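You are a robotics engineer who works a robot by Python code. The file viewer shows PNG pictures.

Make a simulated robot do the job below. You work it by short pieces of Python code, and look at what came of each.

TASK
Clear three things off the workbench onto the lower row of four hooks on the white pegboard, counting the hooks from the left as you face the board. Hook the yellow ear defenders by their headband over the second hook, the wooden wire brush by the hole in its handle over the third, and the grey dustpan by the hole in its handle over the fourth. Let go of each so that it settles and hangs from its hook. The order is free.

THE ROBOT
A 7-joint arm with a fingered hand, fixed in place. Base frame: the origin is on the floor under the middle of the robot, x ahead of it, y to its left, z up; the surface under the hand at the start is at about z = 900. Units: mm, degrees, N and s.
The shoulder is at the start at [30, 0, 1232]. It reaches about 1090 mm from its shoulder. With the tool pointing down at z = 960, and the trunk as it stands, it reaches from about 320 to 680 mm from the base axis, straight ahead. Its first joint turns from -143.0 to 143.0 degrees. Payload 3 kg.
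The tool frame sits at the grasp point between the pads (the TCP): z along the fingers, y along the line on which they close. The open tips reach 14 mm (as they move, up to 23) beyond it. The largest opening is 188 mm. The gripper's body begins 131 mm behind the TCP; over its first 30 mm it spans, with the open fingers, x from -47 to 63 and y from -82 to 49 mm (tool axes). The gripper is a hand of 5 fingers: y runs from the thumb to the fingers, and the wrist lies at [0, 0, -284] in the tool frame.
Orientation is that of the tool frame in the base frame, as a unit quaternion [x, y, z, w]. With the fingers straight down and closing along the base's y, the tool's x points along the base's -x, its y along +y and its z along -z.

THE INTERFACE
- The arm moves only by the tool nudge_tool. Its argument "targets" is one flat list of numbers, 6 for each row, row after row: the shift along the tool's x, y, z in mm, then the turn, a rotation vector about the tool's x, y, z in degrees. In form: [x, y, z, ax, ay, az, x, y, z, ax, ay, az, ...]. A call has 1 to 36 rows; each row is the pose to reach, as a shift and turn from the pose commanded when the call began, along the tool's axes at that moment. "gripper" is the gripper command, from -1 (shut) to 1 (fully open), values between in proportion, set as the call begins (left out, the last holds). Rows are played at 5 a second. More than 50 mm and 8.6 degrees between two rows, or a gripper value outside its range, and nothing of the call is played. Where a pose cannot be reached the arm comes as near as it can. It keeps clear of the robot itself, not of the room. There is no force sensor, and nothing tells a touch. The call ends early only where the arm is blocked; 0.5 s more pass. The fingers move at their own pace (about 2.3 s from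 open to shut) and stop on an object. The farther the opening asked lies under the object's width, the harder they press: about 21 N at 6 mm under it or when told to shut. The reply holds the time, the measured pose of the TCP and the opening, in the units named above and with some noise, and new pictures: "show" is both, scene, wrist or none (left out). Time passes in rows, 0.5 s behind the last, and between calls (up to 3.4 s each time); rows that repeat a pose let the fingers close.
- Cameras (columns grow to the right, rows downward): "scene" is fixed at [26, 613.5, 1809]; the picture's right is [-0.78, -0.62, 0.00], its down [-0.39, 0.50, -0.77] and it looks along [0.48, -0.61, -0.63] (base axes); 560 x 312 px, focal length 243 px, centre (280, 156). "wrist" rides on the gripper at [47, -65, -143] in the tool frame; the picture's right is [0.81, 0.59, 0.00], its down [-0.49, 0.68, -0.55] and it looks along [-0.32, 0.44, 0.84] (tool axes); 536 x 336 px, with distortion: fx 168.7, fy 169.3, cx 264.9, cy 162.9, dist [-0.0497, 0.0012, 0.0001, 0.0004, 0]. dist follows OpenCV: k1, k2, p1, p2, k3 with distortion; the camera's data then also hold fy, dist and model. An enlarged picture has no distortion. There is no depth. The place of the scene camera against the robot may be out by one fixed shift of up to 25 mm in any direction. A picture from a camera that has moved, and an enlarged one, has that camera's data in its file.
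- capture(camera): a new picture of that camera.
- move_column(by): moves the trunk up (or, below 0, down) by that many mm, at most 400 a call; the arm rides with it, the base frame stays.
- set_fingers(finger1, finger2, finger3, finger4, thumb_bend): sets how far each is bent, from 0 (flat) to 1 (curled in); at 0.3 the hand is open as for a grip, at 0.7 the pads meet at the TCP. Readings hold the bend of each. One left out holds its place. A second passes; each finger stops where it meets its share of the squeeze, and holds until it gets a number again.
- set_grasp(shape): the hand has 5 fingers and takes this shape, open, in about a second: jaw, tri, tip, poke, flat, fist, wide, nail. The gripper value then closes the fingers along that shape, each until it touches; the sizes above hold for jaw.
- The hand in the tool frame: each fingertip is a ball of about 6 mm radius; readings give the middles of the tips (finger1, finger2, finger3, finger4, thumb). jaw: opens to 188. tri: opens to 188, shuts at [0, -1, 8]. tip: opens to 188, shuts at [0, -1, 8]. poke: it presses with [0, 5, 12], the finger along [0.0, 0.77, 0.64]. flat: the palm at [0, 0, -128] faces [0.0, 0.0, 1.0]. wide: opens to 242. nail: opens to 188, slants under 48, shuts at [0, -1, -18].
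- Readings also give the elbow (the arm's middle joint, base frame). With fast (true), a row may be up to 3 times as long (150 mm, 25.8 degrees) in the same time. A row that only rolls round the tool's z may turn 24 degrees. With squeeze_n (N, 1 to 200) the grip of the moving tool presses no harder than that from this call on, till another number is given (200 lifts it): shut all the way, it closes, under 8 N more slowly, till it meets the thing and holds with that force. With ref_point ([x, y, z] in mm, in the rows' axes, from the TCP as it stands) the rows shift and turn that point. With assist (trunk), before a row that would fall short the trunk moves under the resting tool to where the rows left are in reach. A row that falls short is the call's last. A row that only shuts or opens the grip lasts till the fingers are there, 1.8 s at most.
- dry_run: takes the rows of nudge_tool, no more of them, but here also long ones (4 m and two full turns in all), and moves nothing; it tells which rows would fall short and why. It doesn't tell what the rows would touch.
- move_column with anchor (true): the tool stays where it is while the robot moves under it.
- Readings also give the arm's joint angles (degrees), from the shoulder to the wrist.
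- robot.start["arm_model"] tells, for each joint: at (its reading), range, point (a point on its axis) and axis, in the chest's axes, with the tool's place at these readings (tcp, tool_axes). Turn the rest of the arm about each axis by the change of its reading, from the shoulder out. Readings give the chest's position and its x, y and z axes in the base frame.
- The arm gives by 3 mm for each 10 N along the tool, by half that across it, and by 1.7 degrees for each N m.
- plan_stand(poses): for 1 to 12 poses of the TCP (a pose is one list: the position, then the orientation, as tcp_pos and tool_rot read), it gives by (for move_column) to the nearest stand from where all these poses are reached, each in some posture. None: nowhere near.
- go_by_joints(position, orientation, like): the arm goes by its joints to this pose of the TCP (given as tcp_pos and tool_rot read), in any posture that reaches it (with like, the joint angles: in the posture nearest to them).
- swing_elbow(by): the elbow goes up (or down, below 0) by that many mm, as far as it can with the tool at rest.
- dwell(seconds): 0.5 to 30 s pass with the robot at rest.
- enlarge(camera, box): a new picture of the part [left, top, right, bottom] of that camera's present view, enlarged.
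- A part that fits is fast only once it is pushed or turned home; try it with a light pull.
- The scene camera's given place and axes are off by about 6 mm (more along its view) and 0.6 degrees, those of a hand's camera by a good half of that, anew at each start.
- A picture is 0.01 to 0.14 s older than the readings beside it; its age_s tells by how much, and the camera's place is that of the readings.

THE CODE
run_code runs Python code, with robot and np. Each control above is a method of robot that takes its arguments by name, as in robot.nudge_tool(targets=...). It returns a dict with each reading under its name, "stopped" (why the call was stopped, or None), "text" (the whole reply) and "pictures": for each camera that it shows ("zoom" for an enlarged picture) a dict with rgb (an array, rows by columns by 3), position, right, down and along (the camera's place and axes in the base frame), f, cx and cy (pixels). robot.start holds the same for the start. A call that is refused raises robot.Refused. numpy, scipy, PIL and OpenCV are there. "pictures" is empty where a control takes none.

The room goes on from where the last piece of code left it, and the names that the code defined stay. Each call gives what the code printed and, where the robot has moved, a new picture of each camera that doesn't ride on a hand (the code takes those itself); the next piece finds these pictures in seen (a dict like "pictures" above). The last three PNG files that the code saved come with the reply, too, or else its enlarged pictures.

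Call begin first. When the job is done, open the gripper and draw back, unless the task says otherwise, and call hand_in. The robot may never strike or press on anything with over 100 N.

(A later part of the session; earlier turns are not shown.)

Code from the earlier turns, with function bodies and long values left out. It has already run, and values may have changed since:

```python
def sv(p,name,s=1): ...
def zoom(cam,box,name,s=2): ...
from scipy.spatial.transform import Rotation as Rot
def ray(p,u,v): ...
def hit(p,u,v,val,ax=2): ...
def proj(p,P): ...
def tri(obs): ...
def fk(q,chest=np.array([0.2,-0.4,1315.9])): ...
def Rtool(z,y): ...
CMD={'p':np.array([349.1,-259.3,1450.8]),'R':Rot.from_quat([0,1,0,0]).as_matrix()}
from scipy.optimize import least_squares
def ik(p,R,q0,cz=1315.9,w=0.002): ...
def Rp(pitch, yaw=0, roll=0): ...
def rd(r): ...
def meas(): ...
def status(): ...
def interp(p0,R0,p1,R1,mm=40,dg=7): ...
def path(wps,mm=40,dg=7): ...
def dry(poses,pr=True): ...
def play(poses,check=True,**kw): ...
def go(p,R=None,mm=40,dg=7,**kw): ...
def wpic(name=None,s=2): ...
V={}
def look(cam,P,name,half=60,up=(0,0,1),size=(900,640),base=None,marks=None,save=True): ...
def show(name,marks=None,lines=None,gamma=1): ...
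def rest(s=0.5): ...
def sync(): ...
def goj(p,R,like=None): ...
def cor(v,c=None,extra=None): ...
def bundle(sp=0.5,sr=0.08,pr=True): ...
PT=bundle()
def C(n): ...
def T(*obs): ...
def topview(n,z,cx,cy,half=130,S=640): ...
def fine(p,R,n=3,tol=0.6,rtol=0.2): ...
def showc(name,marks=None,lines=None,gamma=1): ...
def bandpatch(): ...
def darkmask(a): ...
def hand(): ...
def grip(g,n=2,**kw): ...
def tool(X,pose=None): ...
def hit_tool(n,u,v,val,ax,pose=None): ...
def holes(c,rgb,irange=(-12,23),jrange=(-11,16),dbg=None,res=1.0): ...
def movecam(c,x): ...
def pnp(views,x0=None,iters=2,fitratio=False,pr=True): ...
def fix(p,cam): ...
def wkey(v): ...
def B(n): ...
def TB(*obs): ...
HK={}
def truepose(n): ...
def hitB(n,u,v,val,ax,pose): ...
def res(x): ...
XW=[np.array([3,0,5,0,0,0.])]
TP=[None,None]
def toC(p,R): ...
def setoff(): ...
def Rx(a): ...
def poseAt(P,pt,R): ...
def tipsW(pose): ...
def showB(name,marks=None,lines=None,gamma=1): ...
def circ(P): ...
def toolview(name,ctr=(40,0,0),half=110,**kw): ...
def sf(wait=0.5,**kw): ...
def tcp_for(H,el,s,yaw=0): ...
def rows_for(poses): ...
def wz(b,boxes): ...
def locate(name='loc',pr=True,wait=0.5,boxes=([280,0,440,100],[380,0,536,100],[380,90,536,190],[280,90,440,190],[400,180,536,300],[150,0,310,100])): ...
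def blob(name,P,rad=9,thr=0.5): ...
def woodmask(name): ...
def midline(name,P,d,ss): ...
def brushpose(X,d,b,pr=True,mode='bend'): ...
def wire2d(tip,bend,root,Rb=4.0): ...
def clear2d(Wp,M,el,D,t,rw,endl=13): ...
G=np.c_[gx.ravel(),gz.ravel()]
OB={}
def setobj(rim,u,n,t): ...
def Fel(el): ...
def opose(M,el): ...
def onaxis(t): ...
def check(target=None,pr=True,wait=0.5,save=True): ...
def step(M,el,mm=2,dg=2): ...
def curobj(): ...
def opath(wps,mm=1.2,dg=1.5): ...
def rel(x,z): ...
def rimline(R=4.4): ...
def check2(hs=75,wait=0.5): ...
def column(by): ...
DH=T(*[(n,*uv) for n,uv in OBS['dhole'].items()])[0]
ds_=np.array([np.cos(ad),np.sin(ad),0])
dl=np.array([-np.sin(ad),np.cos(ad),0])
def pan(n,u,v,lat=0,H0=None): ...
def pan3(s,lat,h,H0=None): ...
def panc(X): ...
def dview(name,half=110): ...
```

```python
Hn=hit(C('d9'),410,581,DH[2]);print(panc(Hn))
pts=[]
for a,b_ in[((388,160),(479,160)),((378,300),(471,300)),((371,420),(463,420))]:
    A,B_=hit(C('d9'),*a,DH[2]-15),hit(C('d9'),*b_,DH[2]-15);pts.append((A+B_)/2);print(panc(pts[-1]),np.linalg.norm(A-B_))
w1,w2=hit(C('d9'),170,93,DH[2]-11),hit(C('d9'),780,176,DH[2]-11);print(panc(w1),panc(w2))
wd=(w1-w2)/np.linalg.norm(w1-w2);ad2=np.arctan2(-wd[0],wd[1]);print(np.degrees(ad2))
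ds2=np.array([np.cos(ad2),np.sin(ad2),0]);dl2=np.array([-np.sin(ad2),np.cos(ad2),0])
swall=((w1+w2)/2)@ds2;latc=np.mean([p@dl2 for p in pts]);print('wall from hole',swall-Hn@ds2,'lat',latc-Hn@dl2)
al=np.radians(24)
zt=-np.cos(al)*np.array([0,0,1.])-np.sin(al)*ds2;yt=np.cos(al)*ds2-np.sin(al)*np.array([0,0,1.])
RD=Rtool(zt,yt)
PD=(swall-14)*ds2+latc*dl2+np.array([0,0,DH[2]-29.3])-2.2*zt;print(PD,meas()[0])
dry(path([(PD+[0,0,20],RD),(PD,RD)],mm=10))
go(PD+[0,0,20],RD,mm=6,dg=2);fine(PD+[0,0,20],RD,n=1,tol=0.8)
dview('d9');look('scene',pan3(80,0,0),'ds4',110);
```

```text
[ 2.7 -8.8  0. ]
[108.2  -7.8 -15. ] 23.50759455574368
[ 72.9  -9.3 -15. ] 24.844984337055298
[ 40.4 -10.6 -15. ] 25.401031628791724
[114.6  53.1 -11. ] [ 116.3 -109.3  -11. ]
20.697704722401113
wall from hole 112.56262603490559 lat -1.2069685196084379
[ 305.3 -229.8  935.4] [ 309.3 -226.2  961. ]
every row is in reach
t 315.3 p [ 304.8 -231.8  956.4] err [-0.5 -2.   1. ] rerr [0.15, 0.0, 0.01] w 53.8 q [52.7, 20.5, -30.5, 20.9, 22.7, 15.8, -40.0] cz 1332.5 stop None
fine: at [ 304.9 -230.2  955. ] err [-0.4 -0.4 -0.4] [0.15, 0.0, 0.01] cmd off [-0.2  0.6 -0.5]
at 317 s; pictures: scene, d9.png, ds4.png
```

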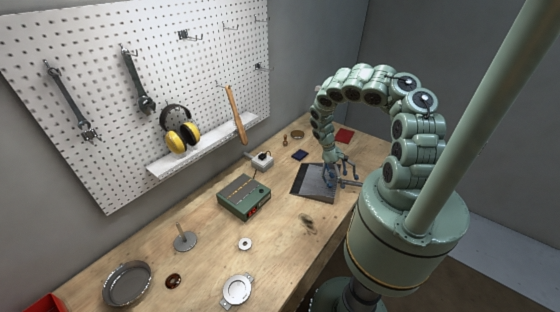

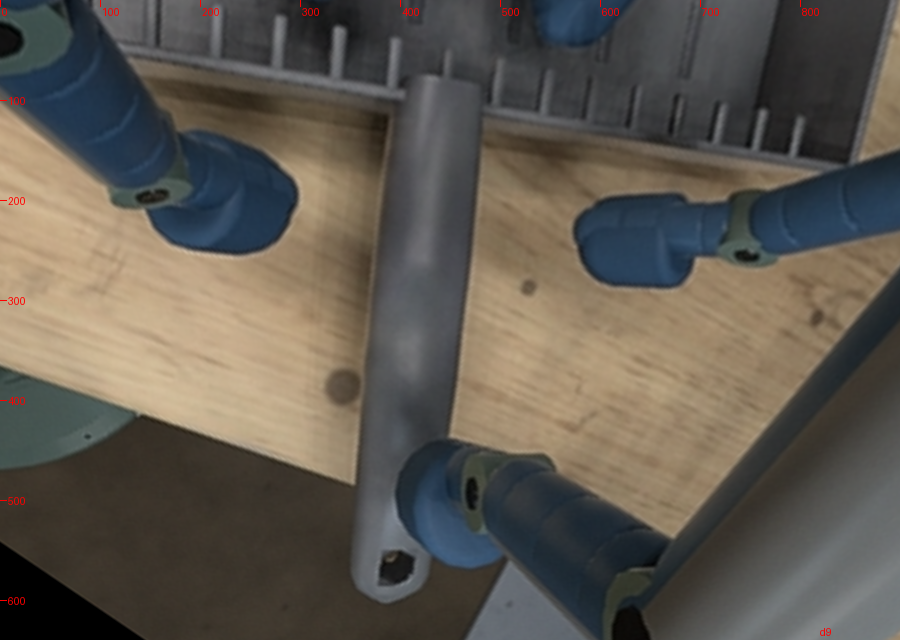

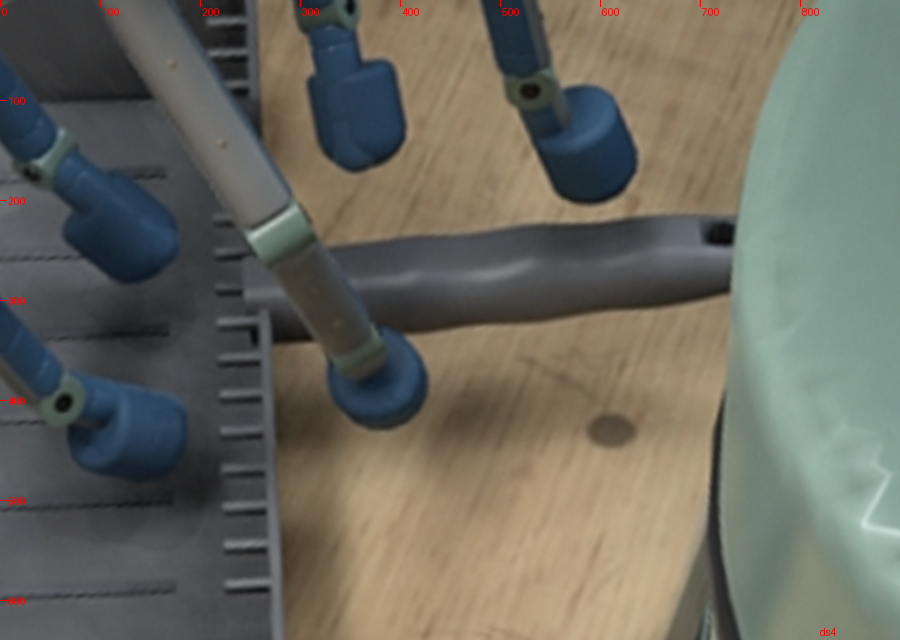

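```python
xs_=[]
for a,b_ in[((382,200),(474,200)),((362,400),(456,400))]:
    A,B_=hit(C('d9'),*a,DH[2]-15),hit(C('d9'),*b_,DH[2]-15);xs_.append(tool((A+B_)/2));print(xs_[-1])
dx=np.mean([x[0] for x in xs_])
go(CMD['p']+CMD['R'][:,0]*dx+[0,0,-11],mm=3)
sf(finger2=0.56,finger3=0.56,finger1=0.6,finger4=0.6,thumb_bend=0.44)
go(CMD['p']+[0,0,PD[2]-meas()[0][2]],mm=3);rest()
look('scene',pan3(80,0,0),'ds4',110)
sf(finger1=0.65,finger4=0.65);sf(finger1=0.68,finger4=0.68);sf(finger2=0.605,finger3=0.605)
dview('d9');look('scene',pan3(200,0,-30),'ds6',200);
```

```text
[ 0.9 -5.6 10.5]
[ -0.3 -53.   31.5]
t 318.1 p [ 306.  -227.4  946.1] err [1.  1.5 2.2] rerr [0.28, 0.01, 0.01] w 53.8 q [49.9, 21.5, -27.7, 21.2, 17.0, 15.0, -36.9] cz 1333.9 stop None
shape fingers w 50.1 bend [0.6, 0.56, 0.56, 0.6, 0.45] tips [[28.8, -9.2, 8.2], [22.9, 32.3, 7.0], [-23.2, 32.3, 7.5], [-27.7, -8.1, 8.2], [-0.4, -68.3, 7.6]]
t 320.7 p [ 304.2 -228.9  935. ] err [-0.8  0.   2. ] rerr [0.01, 0.22, 0.14] w 52.8 q [51.3, 22.3, -28.3, 20.7, 14.9, 15.0, -34.6] cz 1333.9 stop None
t 321.4 p [ 303.9 -229.   935.2] err [-1.1 -0.1  2.2] rerr [0.05, 0.31, -0.03] w 49.3 q [51.3, 22.3, -28.3, 20.7, 14.9, 15.0, -34.5] cz 1333.9 stop None
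shape fingers w 51.4 bend [0.65, 0.56, 0.56, 0.65, 0.46] tips [[18.6, -5.9, 8.5], [22.9, 32.3, 7.0], [-23.2, 32.3, 7.5], [-17.4, -5.8, 8.1], [0.1, -70.0, 8.8]]
shape fingers w 51.0 bend [0.66, 0.56, 0.56, 0.67, 0.47] tips [[13.1, -4.2, 8.4], [22.9, 32.3, 7.0], [-23.2, 32.3, 7.5], [-13.1, -3.8, 9.6], [0.2, -69.1, 9.3]]
shape fingers w 52.3 bend [0.66, 0.6, 0.6, 0.66, 0.45] tips [[14.4, -4.2, 9.3], [17.9, 23.8, 7.2], [-18.1, 24.0, 7.8], [-13.1, -3.8, 9.6], [0.6, -69.8, 8.1]]
at 327 s; pictures: scene, ds4.png, d9.png, ds6.png
```

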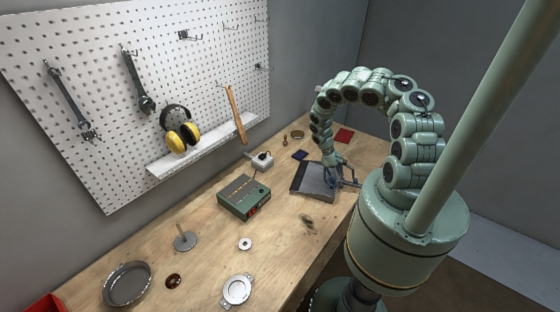

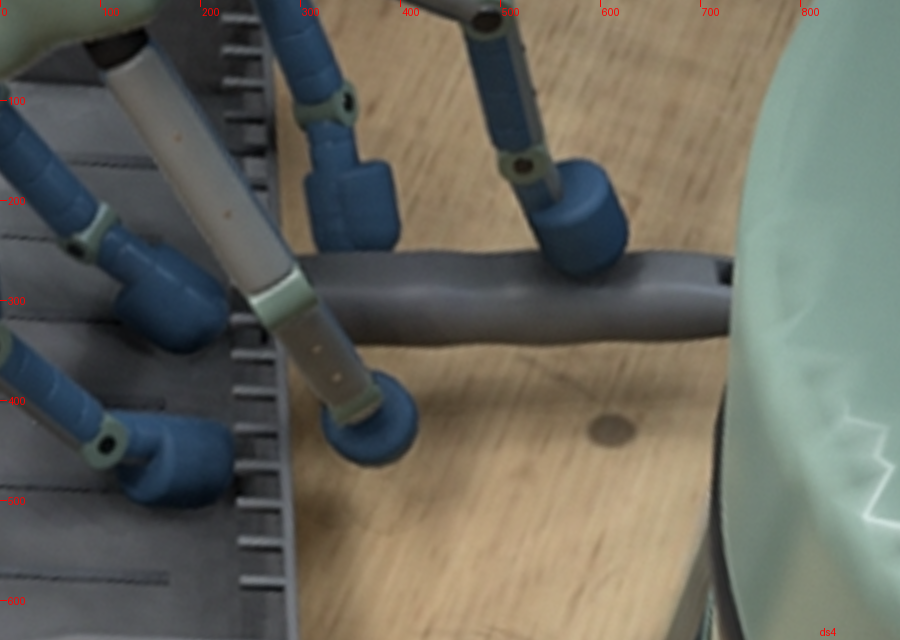

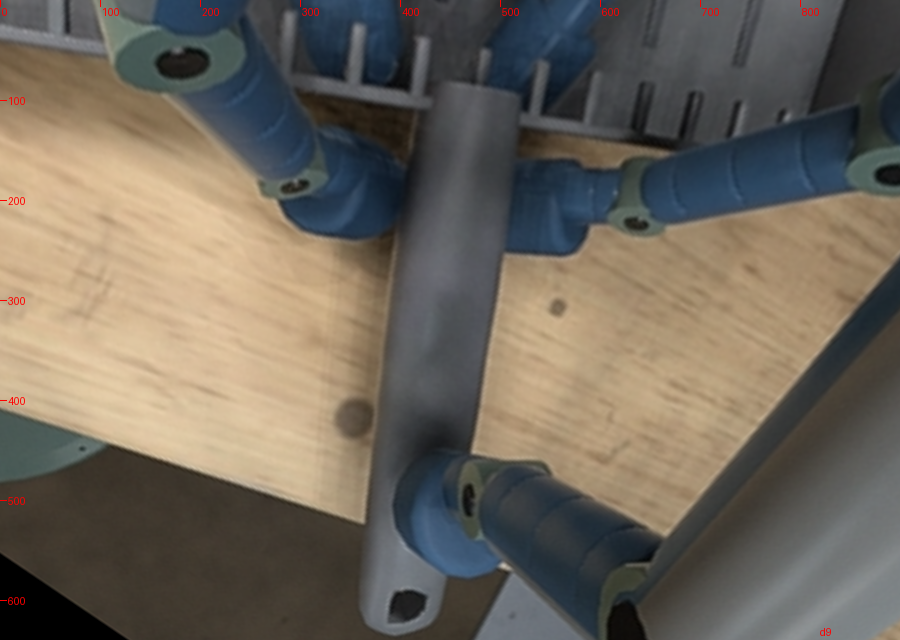

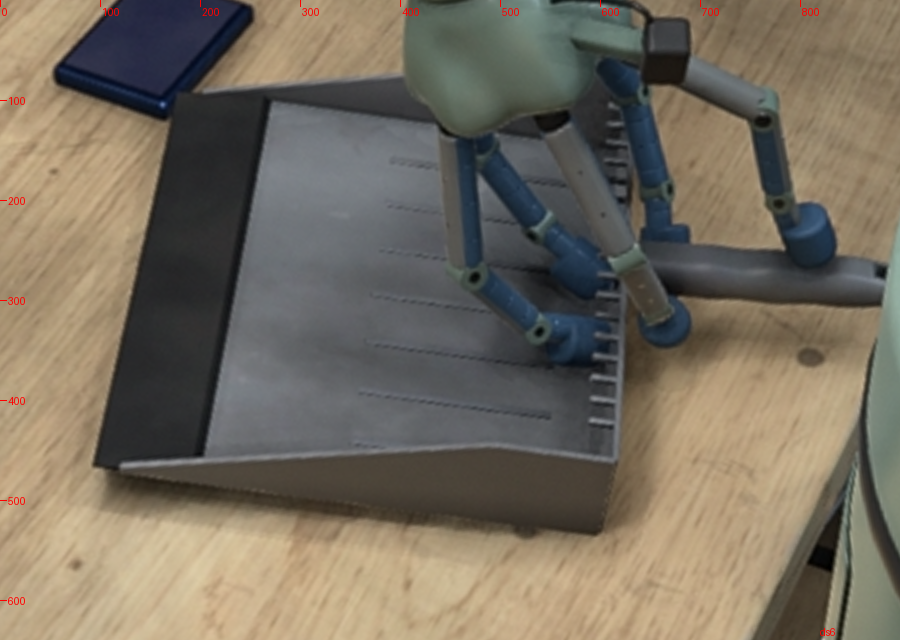

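```python
go(CMD['p']+[0,0,25],mm=5);rest(0.5);hand();dview('d9')
rest(3.0);hand();dview('d10');look('scene',pan3(200,0,0),'ds6',200);
```

```text
t 328.4 p [ 304.2 -230.3  959.1] err [-0.8 -1.4  1.1] rerr [0.11, 0.16, 0.13] w 52.3 q [48.0, 20.7, -26.7, 21.8, 18.1, 15.1, -38.8] cz 1333.9 stop None
t 328.9 p [ 304.  -230.5  959.3] err [-1.  -1.6  1.3] rerr [-0.22, -0.08, -0.04] w 52.3 q [47.6, 20.6, -26.7, 22.0, 18.5, 14.8, -39.1] cz 1333.9 stop None
shape fingers w 52.3 bend [0.66, 0.6, 0.6, 0.66, 0.45] tips [[14.4, -4.2, 9.3], [17.9, 23.8, 7.2], [-18.1, 24.0, 7.8], [-13.1, -3.8, 9.6], [0.6, -69.8, 8.1]]
t 331.9 p [ 303.7 -230.6  958.7] err [-1.3 -1.7  0.7] rerr [-0.07, -0.05, -0.08] w 52.3 q [47.7, 20.6, -26.7, 22.0, 18.4, 14.8, -39.0] cz 1333.9 stop None
shape fingers w 52.3 bend [0.66, 0.6, 0.6, 0.66, 0.45] tips [[14.4, -4.2, 9.3], [17.9, 23.8, 7.2], [-18.1, 24.0, 7.8], [-13.1, -3.8, 9.6], [0.6, -69.8, 8.1]]
at 332 s; pictures: scene, d9.png, d10.png, ds6.png
```

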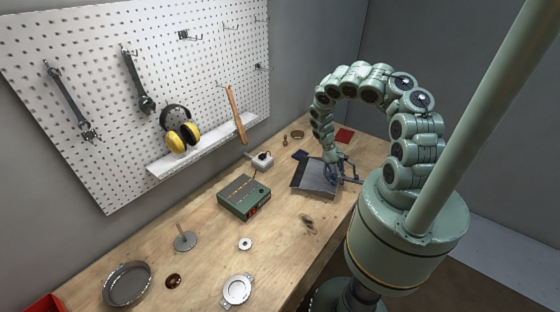

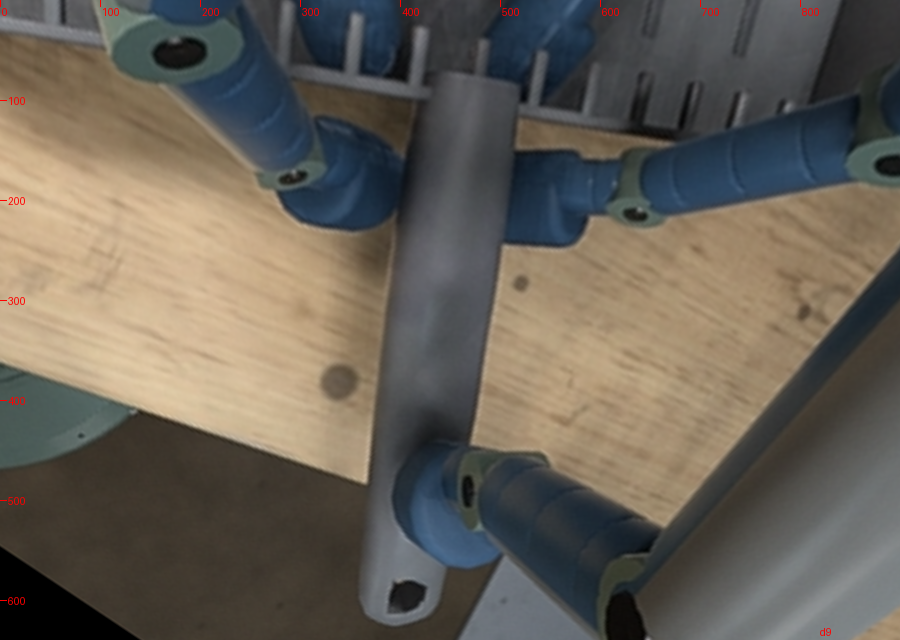

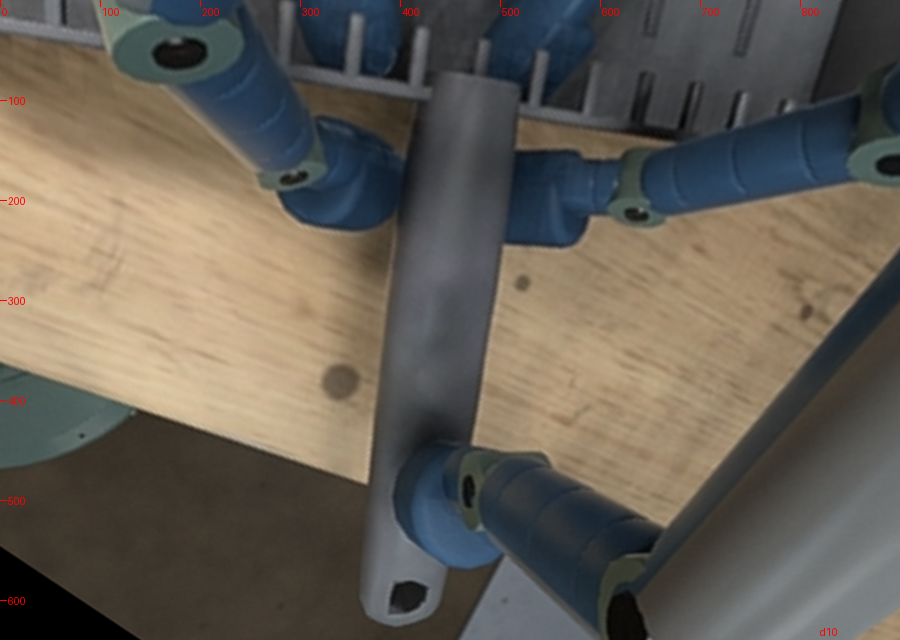

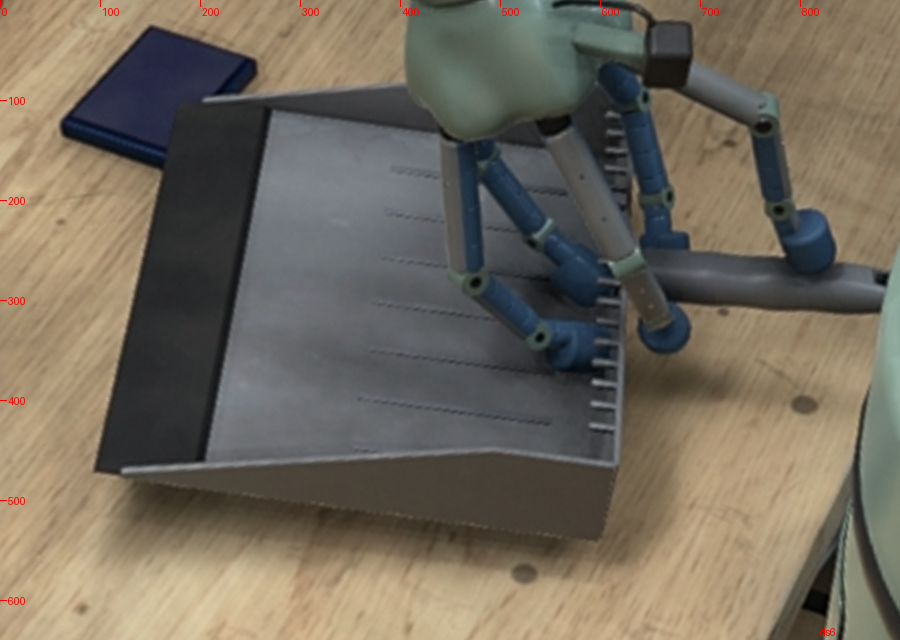

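```python
def RDp(psi,e):return Rot.from_euler('z',psi,degrees=True).as_matrix()@Rot.from_rotvec(dl2*np.radians(e)).as_matrix()@RD
W_=[([330,-250,1080],RDp(0,0)),([370,-270,1130],RDp(-45,0)),([420,-280,1170],RDp(-90,0)),([480,-275,1220],RDp(-140,8)),([540,-265,1280],RDp(-190.7,18))]
dry(path(W_))
for (p,R) in W_+[([640,-262,1360],RDp(-190.7,28)),([680,-262,1310],RDp(-190.7,50)),([735,-262,1288],RDp(-190.7,80))]:
    for cz in(1334,1150):
        az=-np.degrees(np.arctan2(p[1],p[0]));best=min([ik(np.array(p,float),R,np.array([az,12,0,15,0,15,q7]),cz,w=0.02) for q7 in(-50,50,150)],key=lambda a:a[1]+abs(a[0][4])*0.01);print(p,cz,best[0],round(best[1],1))
```

```text
every row is in reach
[330, -250, 1080] 1334 [ 29.1  23.   -4.7  14.3 -13.   24.1 -35.6] 0.0
[330, -250, 1080] 1150 [ 29.7  14.8  -4.8  15.   -9.8  30.8 -43.6] 0.0
[370, -270, 1130] 1334 [ 35.5  24.3  -0.7   5.   -3.8  36.9 -10.5] 0.0
[370, -270, 1130] 1150 [ 33.4  15.9   0.6   8.7  -5.7  39.  -11.7] 29.5
[420, -280, 1170] 1334 [43.3 23.9  0.4  2.7 11.2 39.  29. ] 13.1
[420, -280, 1170] 1150 [44.6 15.2 -0.1  7.7 12.7 39.  30.3] 56.8
[480, -275, 1220] 1334 [44.6 22.2  5.1  4.7 26.  35.5 70.5] 0.0
[480, -275, 1220] 1150 [55.  15.9 -1.   5.1 36.3 39.  82.4] 27.9
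[540, -265, 1280] 1334 [31.1 15.1 16.8 17.  22.  15.8 97.1] 0.0
[540, -265, 1280] 1150 [ 34.8   9.6   9.3  12.2  18.6  25.8 122.3] 0.0
[640, -262, 1360] 1334 [ 28.2  16.   13.2  12.2  33.1  19.1 104.7] 0.0
[640, -262, 1360] 1150 [ 32.8  13.6   6.5   2.9  30.1  30.6 136.3] 0.0
[680, -262, 1310] 1334 [  39.5   22.5   -9.1   15.   -58.6  -13.3 -130.8] 0.0
[680, -262, 1310] 1150 [22.3 14.9 20.2 11.7 48.4 19.3 90.4] 0.0
[735, -262, 1288] 1334 [ 34.3  34.8   5.8   7.2 126.7  25.6  39.4] 9.7
[735, -262, 1288] 1150 [  39.3   23.5   -8.9    8.5  -44.8  -14.8 -129.5] 0.0
at 332 s; pictures: scene
```

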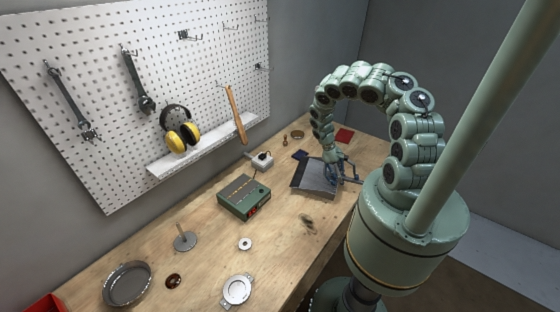

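```python
ok=play(path(W_[:3],mm=15,dg=3.5));rest();hand();dview('d10');
```

```text
t 339.3 p [ 420.1 -281.  1169.7] err [ 0.1 -1.  -0.3] rerr [-0.0, -0.3, 0.09] w 52.2 q [49.6, 21.4, -4.0, 8.2, 14.4, 34.8, 27.0] cz 1333.9 stop None
t 339.8 p [ 419.8 -281.1 1169.8] err [-0.2 -1.1 -0.2] rerr [-0.0, -0.3, 0.09] w 52.2 q [49.6, 21.4, -4.0, 8.2, 14.4, 34.8, 27.0] cz 1333.9 stop None
shape fingers w 52.2 bend [0.66, 0.6, 0.6, 0.66, 0.45] tips [[14.4, -4.2, 9.3], [16.9, 24.1, 6.8], [-16.6, 23.9, 9.1], [-13.1, -3.8, 9.6], [0.6, -69.8, 8.1]]
at 340 s; pictures: scene, d10.png
```

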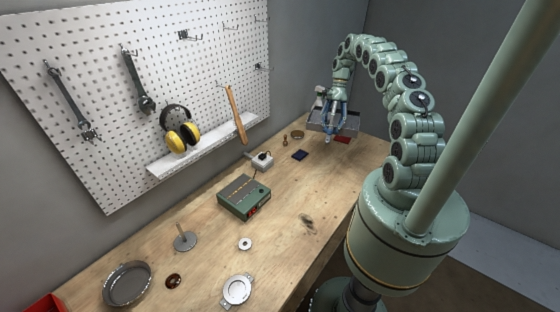

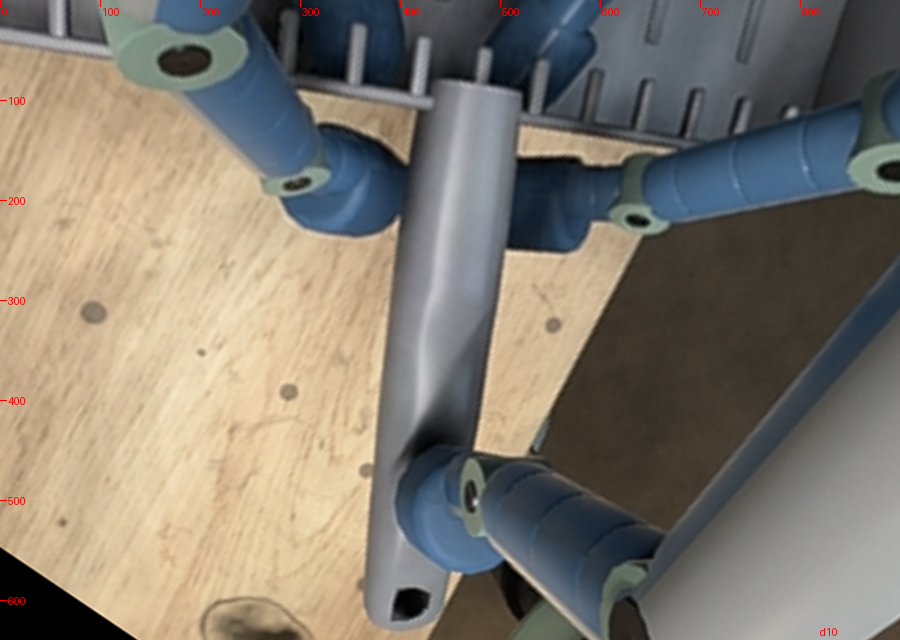

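```python
ok=play(path(W_[3:]+[([545,-265,1310],RDp(-190.7,28))],mm=15,dg=3.5));rest();hand();dview('d10');look('scene',[520,-270,1290],'ds6',260)
print(meas()[0]+meas()[1]@[0,-95,15])
```

```text
t 346.8 p [ 544.4 -266.4 1310.8] err [-0.6 -1.4  0.8] rerr [0.03, -0.04, -0.06] w 52.2 q [40.2, 7.8, 17.4, 26.6, 34.4, 10.1, 80.9] cz 1335.0 stop None
t 347.3 p [ 544.5 -266.3 1310.6] err [-0.5 -1.3  0.6] rerr [-0.17, 0.13, -0.05] w 52.2 q [40.2, 7.8, 17.4, 26.6, 34.5, 10.2, 81.0] cz 1335.0 stop None
shape fingers w 52.2 bend [0.66, 0.6, 0.6, 0.66, 0.45] tips [[13.0, -3.5, 8.9], [16.9, 24.1, 6.8], [-16.6, 23.9, 9.1], [-13.1, -3.8, 9.6], [0.6, -69.8, 8.1]]
[ 613.9 -254.  1376. ]
at 347 s; pictures: scene, d10.png, ds6.png
```

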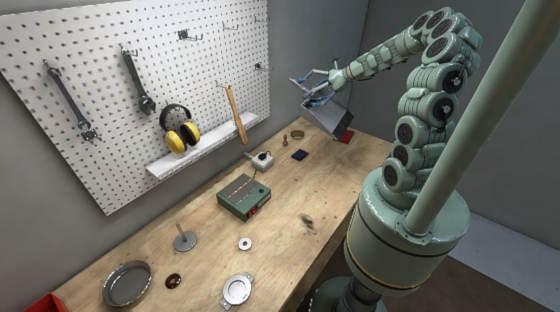

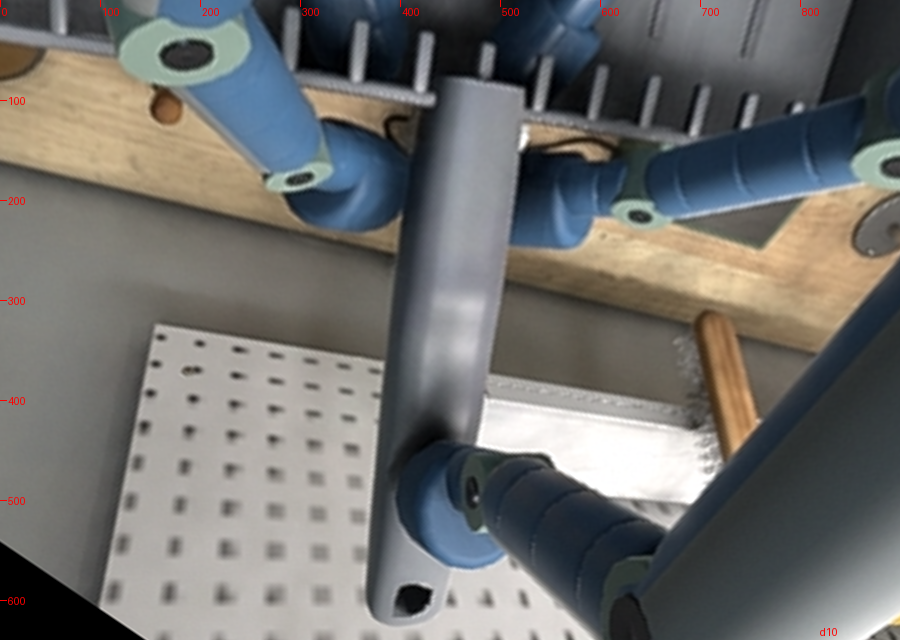

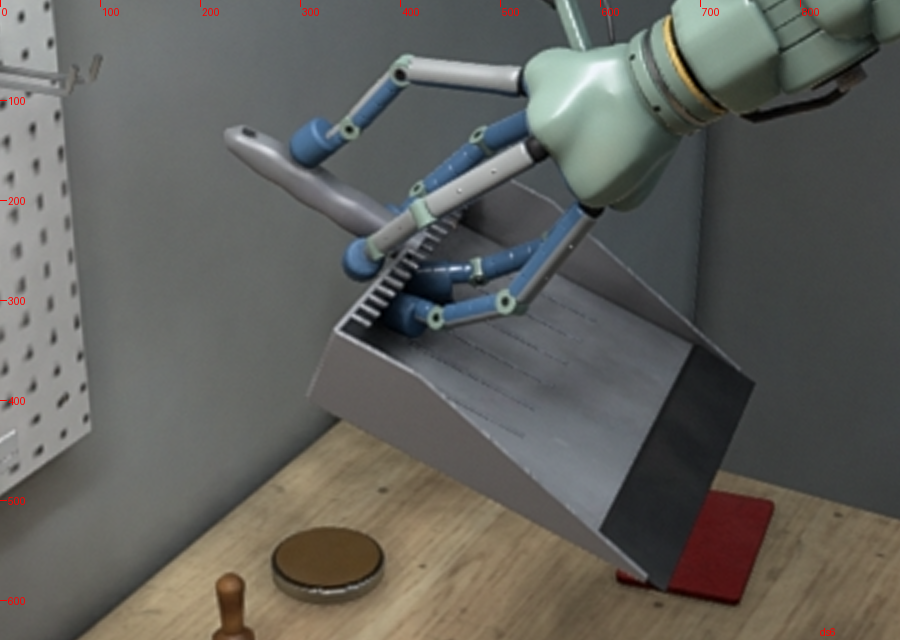

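```python
XW[0]=np.array([3,1,2,0,0,0.])
BX=([40,0,200,100],[180,0,330,100],[0,80,130,200],[170,60,300,160],[260,0,420,100])
locate(wait=0,boxes=BX);sv(V['loc'],'w.png',2)
X,e=TB(('d10',413,599),('ds6',249,133));print(X,e,tool(X,TP))
look('wrist',X,'hw',30,base=V['loc']['base']);look('scene',X,'hs',50)
```

```text
pnp n 291 med 0.68 x [2.67, 3.57, 0.57, 0.15, 0.16, -0.14, 0.0] sd [0.18, 0.09, 0.23, 0.01, 0.03, 0.01]
[ 626.8 -248.8 1375. ] [0.6 0.6] [   0.3 -100.2   24.9]
at 347 s; pictures: w.png, hw.png, hs.png
```

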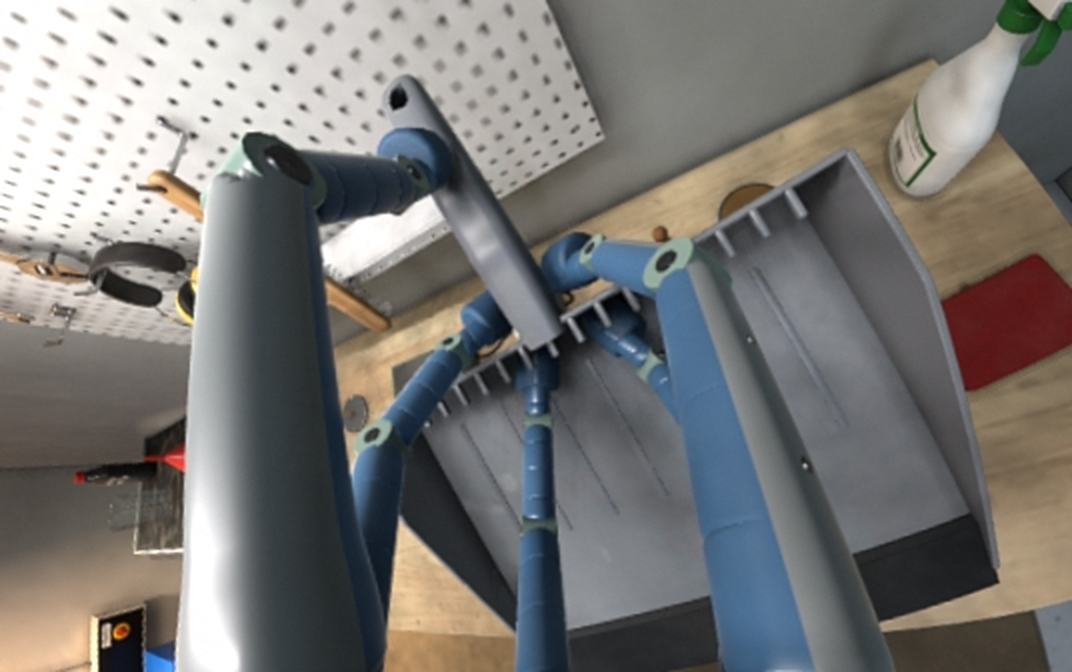

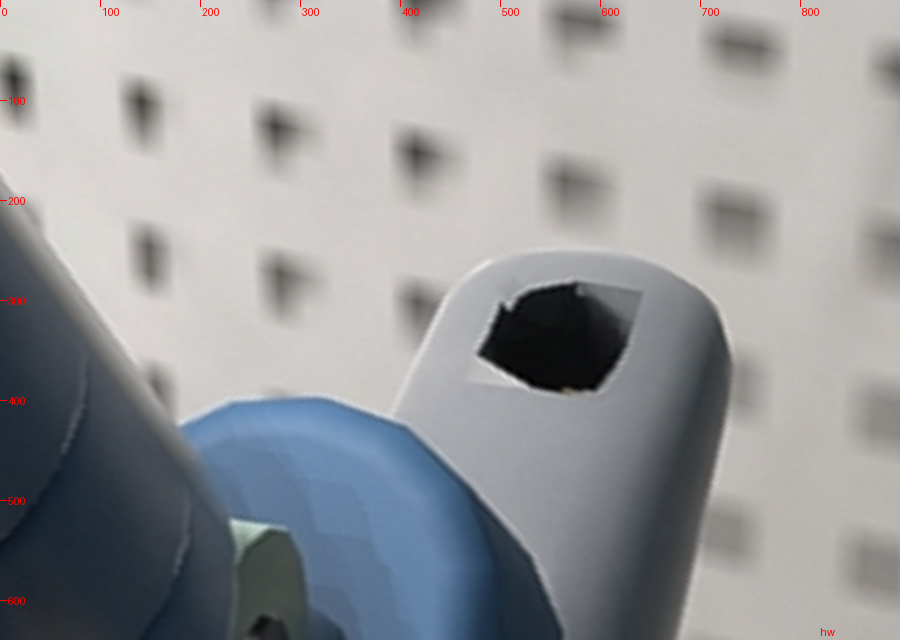

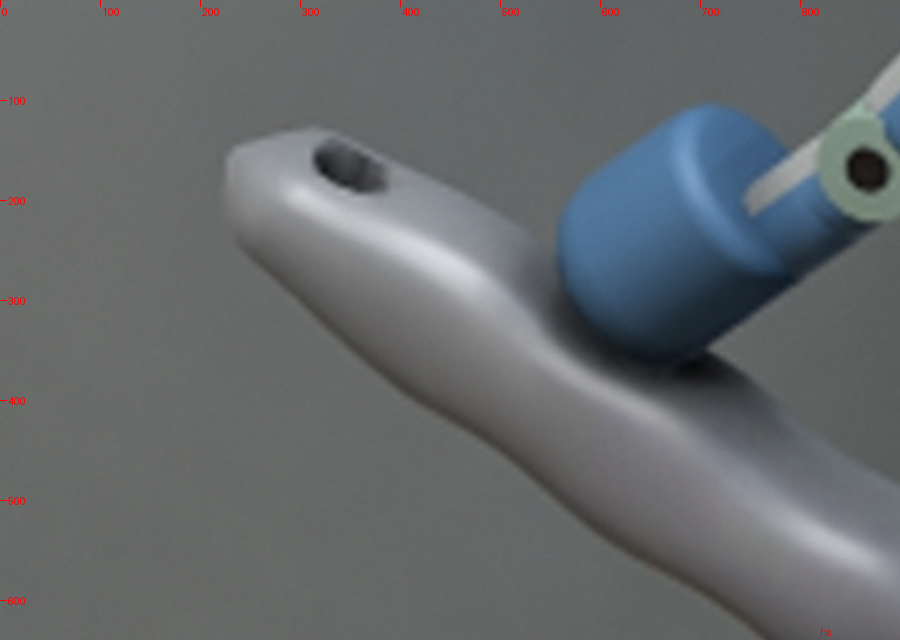

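```python
X,e=TB(('hw',555,337),('hs',350,167));print(X,e,tool(X,TP))
MD={k:np.array([(PT[k]-PT['dhole'])@ds_,(PT[k]-PT['dhole'])@dl,(PT[k]-PT['dhole'])[2]]) for k in('backL','backR','lipL','lipR')};print(MD)
MD={'hole':np.zeros(3),'backL':np.array([113.3,120.3,-10.5]),'backR':np.array([113.3,-120.3,-10.5]),'lipL':np.array([326,119,-56.5]),'lipR':np.array([326,-119,-56.5])}
ob=[('hole','hw',(555,337),3),('hole','hs',(350,167),3),('backR','ds6',(336,330),1),('backL','ds6',(509,180),1),('lipR','ds6',(666,590),.7),('lipL','ds6',(755,383),.7),('backL','loc',(849/2,149/2),1),('lipL','loc',(998/2,583/2),.5)]
R0=Rot.from_euler('z',190,degrees=True).as_matrix()@Rot.from_euler('y',23,degrees=True).as_matrix()
def res(x):
    R=Rot.from_rotvec(x[3:]).as_matrix()@R0;r=[]
    for k,n,uv,w in ob:
        o,d=ray(B(n),*uv);P=X+x[:3]+R@MD[k]-o;r+=list(w*(P-d*(P@d)))
    return r
s=least_squares(res,np.zeros(6));Rpan=Rot.from_rotvec(s.x[3:]).as_matrix()@R0;print(s.x[:3],np.round(np.linalg.norm(s.fun.reshape(-1,3),axis=1),1))
sl=np.radians(4.5)
u_w=Rpan@[-np.cos(sl),0,np.sin(sl)];n_w=Rpan@[-np.sin(sl),0,-np.cos(sl)];print('u',np.round(u_w,3).tolist(),'n',np.round(n_w,3).tolist())
setobj(tool(X,TP),u_w@TP[1],n_w@TP[1],14.5);print(np.round(OB['u'],3).tolist(),np.round(OB['n'],3).tolist())
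PANT={k:tool(X+Rpan@v,TP) for k,v in MD.items()}
for k,v in dict(botR=[113,-120,-57.5],botL=[113,120,-57.5],sideR=[160,-120,-10.5]).items():PANT[k]=tool(X+Rpan@np.array(v),TP)
GAM=[9.0]
def opose(M,el,gam=None):
    g=GAM[0] if gam is None else gam
    R=Fel(el)@Rot.from_euler('z',-g,degrees=True).as_matrix()@OB['F'].T;return np.asarray(M,float)-R@OB['M'],R
HN='h4R';W4,vtx4,a4=wire2d(HK['h4Rtip'],HK['h4Rbend'],HK['h4Rroot']);print(vtx4,np.degrees(np.arctan2(a4[1],-a4[0])))
VX=np.array([vtx4[0],-245.65,vtx4[1]]);AT=np.array([a4[0],0,a4[1]]);print('tip along',(HK['h4Rtip']-VX)@AT)
for el in range(30,90,5):
    cl=clear2d(W4,G+vtx4,el,9.0,14.5,2.25);m=np.where(np.linalg.norm(G,axis=1)<(6 if el<70 else 9),cl,-9);i=np.argmax(m);print(el,G[i],round(m[i],2))
for el,M in[(28,onaxis(40)),(50,VX),(65,VX+[4,0,1]),(82,VX+[12,0,0])]:
    p,R=opose(M,el);print(el,p,{k:np.round(p+R@v).tolist() for k,v in PANT.items() if k in('backR','botR','sideR','lipR','lipL')})
```

```text
[ 627.3 -249.  1375.5] [0.4 0.4] [   0.5 -100.8   24.9]
{'backL': array([113.3, 119.8, -11.2]), 'backR': array([ 113.4, -120.8,  -10.8]), 'lipL': array([326.2, 118.6, -57.8]), 'lipR': array([ 325.6, -119.5,  -56.9])}
[-0.9 -0.5 -0.1] [ 0.5  3.8  1.2 16.5  1.   3.   3.8  3.8]
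u [0.892, 0.134, 0.432] n [0.424, 0.088, -0.902]
[0.02, -0.897, 0.441] [-0.014, 0.441, 0.897]
[ 737.3 1387.4] 66.71551447109226
tip along 19.262377658589358
30 [-0.6  5.8] -0.02
35 [-1.4  5.8] 0.45
40 [-1.6  5.2] 0.56
45 [-0.6  4. ] 0.28
50 [0.4 3.2] 0.15
55 [1.6 2.2] 0.11
60 [2.8 1.4] 0.16
65 [4.2 0.8] 0.31
70 [5.6 0.2] 0.62
75 [ 6.8 -0.2] 1.01
80 [ 8.2 -0.4] 1.45
85 [8.8 0. ] 1.53
28 [ 640.2 -263.3 1364.1] {'backR': [603.0, -145.0, 1368.0], 'lipL': [462.0, -415.0, 1259.0], 'lipR': [429.0, -180.0, 1242.0], 'botR': [622.0, -145.0, 1325.0], 'sideR': [561.0, -152.0, 1349.0]}
50 [ 684.5 -263.3 1301.3] {'backR': [649.0, -145.0, 1291.0], 'lipL': [558.0, -415.0, 1137.0], 'lipR': [534.0, -180.0, 1109.0], 'botR': [682.0, -145.0, 1258.0], 'sideR': [616.0, -152.0, 1258.0]}
65 [ 712.5 -263.3 1291.6] {'backR': [681.0, -145.0, 1272.0], 'lipL': [633.0, -415.0, 1101.0], 'lipR': [617.0, -180.0, 1067.0], 'botR': [722.0, -145.0, 1249.0], 'sideR': [658.0, -152.0, 1232.0]}
82 [ 750.1 -263.3 1286.4] {'backR': [725.0, -145.0, 1258.0], 'lipL': [730.0, -415.0, 1080.0], 'lipR': [725.0, -180.0, 1044.0], 'botR': [771.0, -145.0, 1249.0], 'sideR': [715.0, -152.0, 1213.0]}
at 347 s; pictures: none, as the robot has not moved
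```

```python
ob=[o for o in ob if not(o[0]=='lipL' and o[1]=='ds6')]
s=least_squares(res,np.zeros(6));Rpan=Rot.from_rotvec(s.x[3:]).as_matrix()@R0;print(s.x[:3],np.round(np.linalg.norm(s.fun.reshape(-1,3),axis=1),1))
u_w=Rpan@[-np.cos(sl),0,np.sin(sl)];n_w=Rpan@[-np.sin(sl),0,-np.cos(sl)]
setobj(tool(X,TP),u_w@TP[1],n_w@TP[1],14.5);print(np.round(OB['u'],3).tolist(),np.round(OB['n'],3).tolist())
showB('ds6',marks=[X+Rpan@v for v in MD.values()])
PANT={k:tool(X+Rpan@v,TP) for k,v in MD.items()}
for k,v in dict(botR=[113,-120,-57.5],botL=[113,120,-57.5],sideR=[160,-120,-10.5]).items():PANT[k]=tool(X+Rpan@np.array(v),TP)
seq=[(28,onaxis(45)),(28,onaxis(14))]+[(el,VX+[(el-48)*0.25,0,2]) for el in range(35,86,5)]
for cz in(1250,1200,1150,1100,1050,1000):
    q=np.array([30,13,8,8,25,25,125.]);out=[]
    for el,M in seq:
        q,e=ik(*opose(M,el),q,cz,w=0.02);out.append((el,q.copy(),e))
    print('cz',cz)
    for i in(0,1,5,8,10,12):print('   ',out[i][0],out[i][1],round(out[i][2],1))
```

```text
[-1.  -0.5 -0.1] [ 0.5  4.2  1.6 16.   1.2  4.4  4.5]
[0.024, -0.897, 0.442] [-0.015, 0.442, 0.897]
cz 1250
    28 [ 27.7  12.6  11.4  11.5  26.2  19.9 114. ] 0.0
    28 [ 26.4  13.8  12.1  11.5  27.7  18.9 111.2] 0.0
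    50 [ 6.8 17.4 33.7 13.8 58.3 15.8 51.9] 0.0
    65 [-1.1 23.5 35.5 13.1 90.9 21.9 31.1] 0.0
    75 [  0.   28.5  29.7  11.9 114.7  25.8  28. ] 0.0
    85 [ 18.2  32.7  13.1   9.1 136.9  26.7  24.2] 0.0
cz 1200
    28 [ 29.4  11.8   9.    9.3  25.6  23.  122.1] 0.0
    28 [ 28.2  12.8   9.6   9.6  26.4  21.7 119.5] 0.0
    50 [10.6 15.4 30.2 13.8 52.2 15.2 62.2] 0.0
    65 [-0.2 20.4 36.  12.9 82.  20.  36. ] 0.0
    75 [ -2.1  25.5  32.7  11.7 105.5  24.2  31.4] 0.0
    85 [  7.3  30.2  21.4   9.9 129.9  26.5  28.1] 0.0
cz 1150
    28 [ 30.9  11.7   7.1   6.   25.9  26.9 130.2] 0.0
    28 [ 29.7  12.4   7.6   6.8  26.   25.3 127.6] 0.0
    50 [14.2 13.8 25.9 13.1 46.7 15.4 75. ] 0.0
    65 [-0.1 17.7 35.8 11.8 71.8 18.6 45.9] 0.0
    75 [-3.7 22.8 34.5 10.6 96.  22.5 38. ] 0.0
    85 [  2.4  27.9  25.7   9.6 122.5  25.2  32.7] 0.0
cz 1100
    28 [ 32.5  13.2   5.5  -0.3  28.6  32.9 141.3] 0.0
    28 [ 31.   13.    6.    2.1  26.9  30.1 136.9] 0.0
    50 [16.4 12.5 22.  11.6 40.5 16.6 89.7] 0.0
    65 [ 1.8 15.5 33.7 11.  63.9 17.6 56.2] 0.0
    75 [-3.8 20.2 34.7  9.4 86.9 20.9 46.1] 0.0
    85 [  0.2  25.7  27.8   8.6 115.1  23.6  38.8] 0.0
cz 1050
    28 [ 31.5  13.5   5.7  -3.8  29.2  35.8 147.7] 19.2
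    28 [ 31.2  14.5   5.6  -3.8  29.2  35.2 146.8] 12.2
    50 [ 31.5  24.6   9.  -16.3  49.8  33.9 160.5] 0.0
    65 [ 25.7  28.4  13.  -16.9  56.6  26.9 154. ] 0.0
    75 [ 27.3  30.1  11.1 -15.1  62.3  20.9 142.9] 0.0
    85 [32.  30.3  6.8 -7.1 93.1 15.1 97.5] 0.0
cz 1000
    28 [ 30.7  12.3   5.8  -3.8  28.   35.8 149.5] 43.0
    28 [ 30.4  13.2   5.6  -3.8  28.1  35.3 148.7] 34.7
    50 [ 30.9  21.6   8.4 -13.4  46.3  33.7 157.1] 0.0
    65 [ 29.4  25.9   9.7 -15.7  52.8  27.5 155.2] 0.0
    75 [ 29.6  27.8   9.  -14.5  58.   21.8 146.3] 0.0
    85 [ 32.3  28.1   6.5  -7.7  83.2  15.4 109.6] 0.0
at 347 s; pictures: _ds6.png
```

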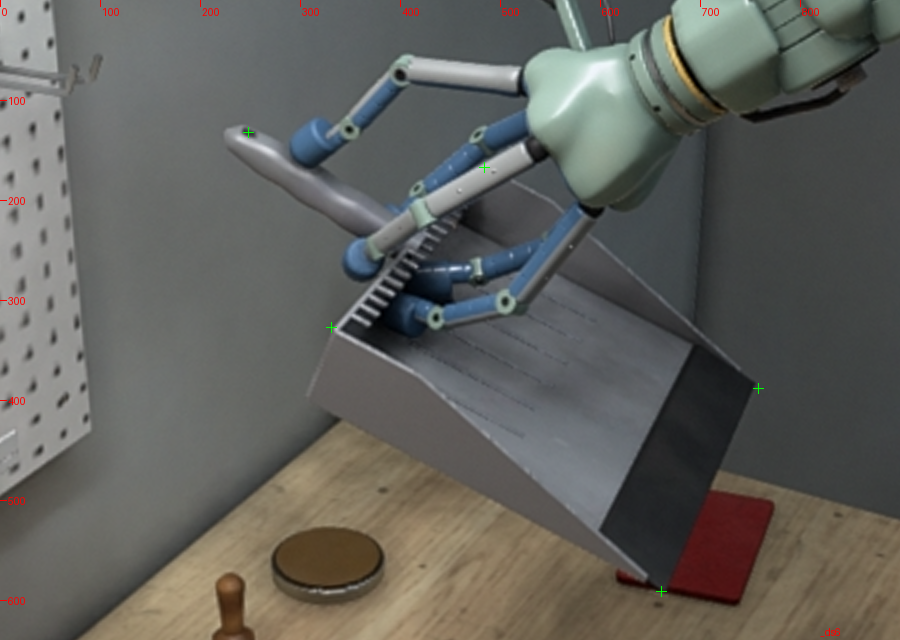

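```python
ob=[o for o in ob if not(o[0]=='backL' and o[1]=='ds6')]+[('lipL','ds6',(755,383),.7)]
s=least_squares(res,np.zeros(6));Rpan=Rot.from_rotvec(s.x[3:]).as_matrix()@R0;print(s.x[:3],np.round(np.linalg.norm(s.fun.reshape(-1,3),axis=1),1))
u_w=Rpan@[-np.cos(sl),0,np.sin(sl)];n_w=Rpan@[-np.sin(sl),0,-np.cos(sl)]
setobj(tool(X,TP),u_w@TP[1],n_w@TP[1],14.5);print(np.round(OB['u'],3).tolist(),np.round(OB['n'],3).tolist())
PANT={k:tool(X+Rpan@v,TP) for k,v in MD.items()}
for k,v in dict(botR=[113,-120,-57.5],botL=[113,120,-57.5],sideR=[160,-120,-10.5]).items():PANT[k]=tool(X+Rpan@np.array(v),TP)
setoff()
go(*toC(*opose(onaxis(45)+[-70,0,0],28)),mm=10,dg=2)
column(-170);rest();hand()
locate(wait=0,boxes=BX);setoff()
dry([toC(*opose(M,el)) for el,M in [(28,onaxis(45)+[-35,0,0]),(28,onaxis(45)),(28,onaxis(30))]+seq[1:]]);
```

```text
[ 0.1  0.  -0. ] [1.4 1.2 0.4 0.1 0.4 0.1 0.2]
[0.001, -0.901, 0.435] [-0.013, 0.435, 0.9]
t 349.1 p [ 563.9 -263.5 1367.1] err [-2.2  0.5 -0.3] rerr [0.24, 0.06, 0.05] w 52.2 q [37.5, 5.8, 14.4, 26.4, 37.4, 9.3, 85.7] cz 1335.0 stop None
t 352.1 p [ 566.5 -265.2 1369.2] err [ 0.4 -1.2  1.8] rerr [0.17, 0.13, 0.01] w 52.2 q [46.2, 4.6, 1.7, 18.5, 42.8, 20.3, 110.9] cz 1164.7 stop None
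t 352.6 p [ 566.5 -265.1 1368.8] err [ 0.4 -1.1  1.4] rerr [0.1, 0.05, -0.02] w 52.2 q [46.1, 4.6, 1.7, 18.6, 42.8, 20.3, 110.8] cz 1164.8 stop None
shape fingers w 52.2 bend [0.66, 0.6, 0.6, 0.67, 0.45] tips [[13.0, -3.5, 8.9], [16.4, 23.1, 7.4], [-16.6, 23.9, 9.1], [-13.1, -3.8, 9.6], [0.6, -69.8, 8.1]]
pnp n 354 med 0.58 x [3.61, 3.05, 0.48, 0.15, 0.16, -0.15, 0.0] sd [0.14, 0.08, 0.17, 0.01, 0.02, 0.01]
every row is in reach
at 353 s; pictures: scene, 822_zoom.png, 823_zoom.png, 824_zoom.png
```

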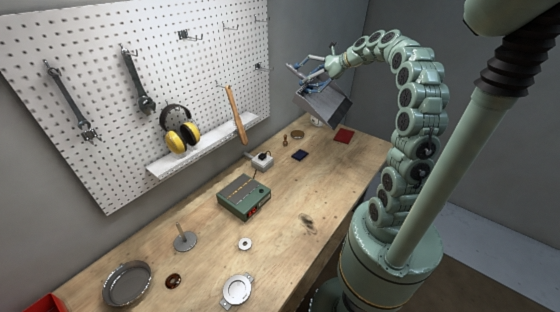

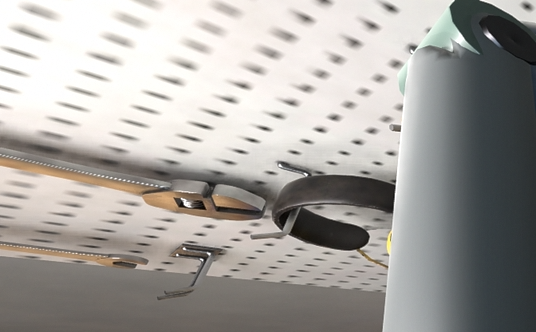

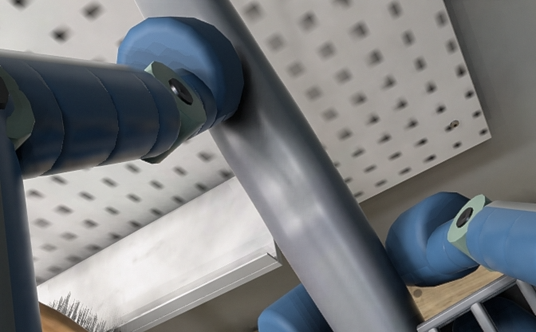

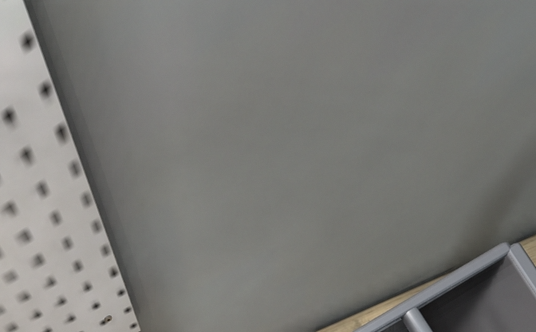

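```python
play(path([toC(*opose(onaxis(45)+[-20,0,0],28)),toC(*opose(onaxis(40),28))],mm=8,dg=2))
def check4(hw=30,hs=50,wait=0.5):
    locate(pr=False,wait=wait,boxes=BX);setoff();M,el=curobj();u=Fel(23.3)[:,0]
    print('hand puts the hole at',M-VX,'elev',round(el,1),'off axis',round((M-VX)@u,2),'along',round((M-VX)@AT,1));hand()
    X=TP[0]+TP[1]@OB['rim']
    look('wrist',X-[0,0,8],'hw',hw,base=V['loc']['base'],save=False);look('scene',X-[0,0,8],'hs',hs,save=False)
    mk=[HK['h4Rtip'],HK['h4Ltip'],X+TP[1]@OB['n']*OB['t']]
    showB('hw',lines=[rimline(4.6)],marks=mk);showB('hs',lines=[rimline(4.6)],marks=mk)
check4(hw=40)
```

```text
t 355.1 p [ 636.9 -265.9 1363.8] err [-0.2 -1.4  2. ] rerr [-0.14, -0.08, -0.02] w 52.2 q [43.5, 8.1, -1.2, 14.9, 44.5, 20.0, 117.6] cz 1164.8 stop None
hand puts the hole at [-16.7   0.2  37.1] elev 28.2 off axis -0.69 along 40.7
shape fingers w 52.2 bend [0.66, 0.6, 0.6, 0.67, 0.45] tips [[13.0, -3.5, 8.9], [16.4, 23.1, 7.4], [-16.6, 23.9, 9.1], [-13.1, -3.8, 9.6], [0.6, -69.8, 8.1]]
at 356 s; pictures: scene, _hw.png, _hs.png
```

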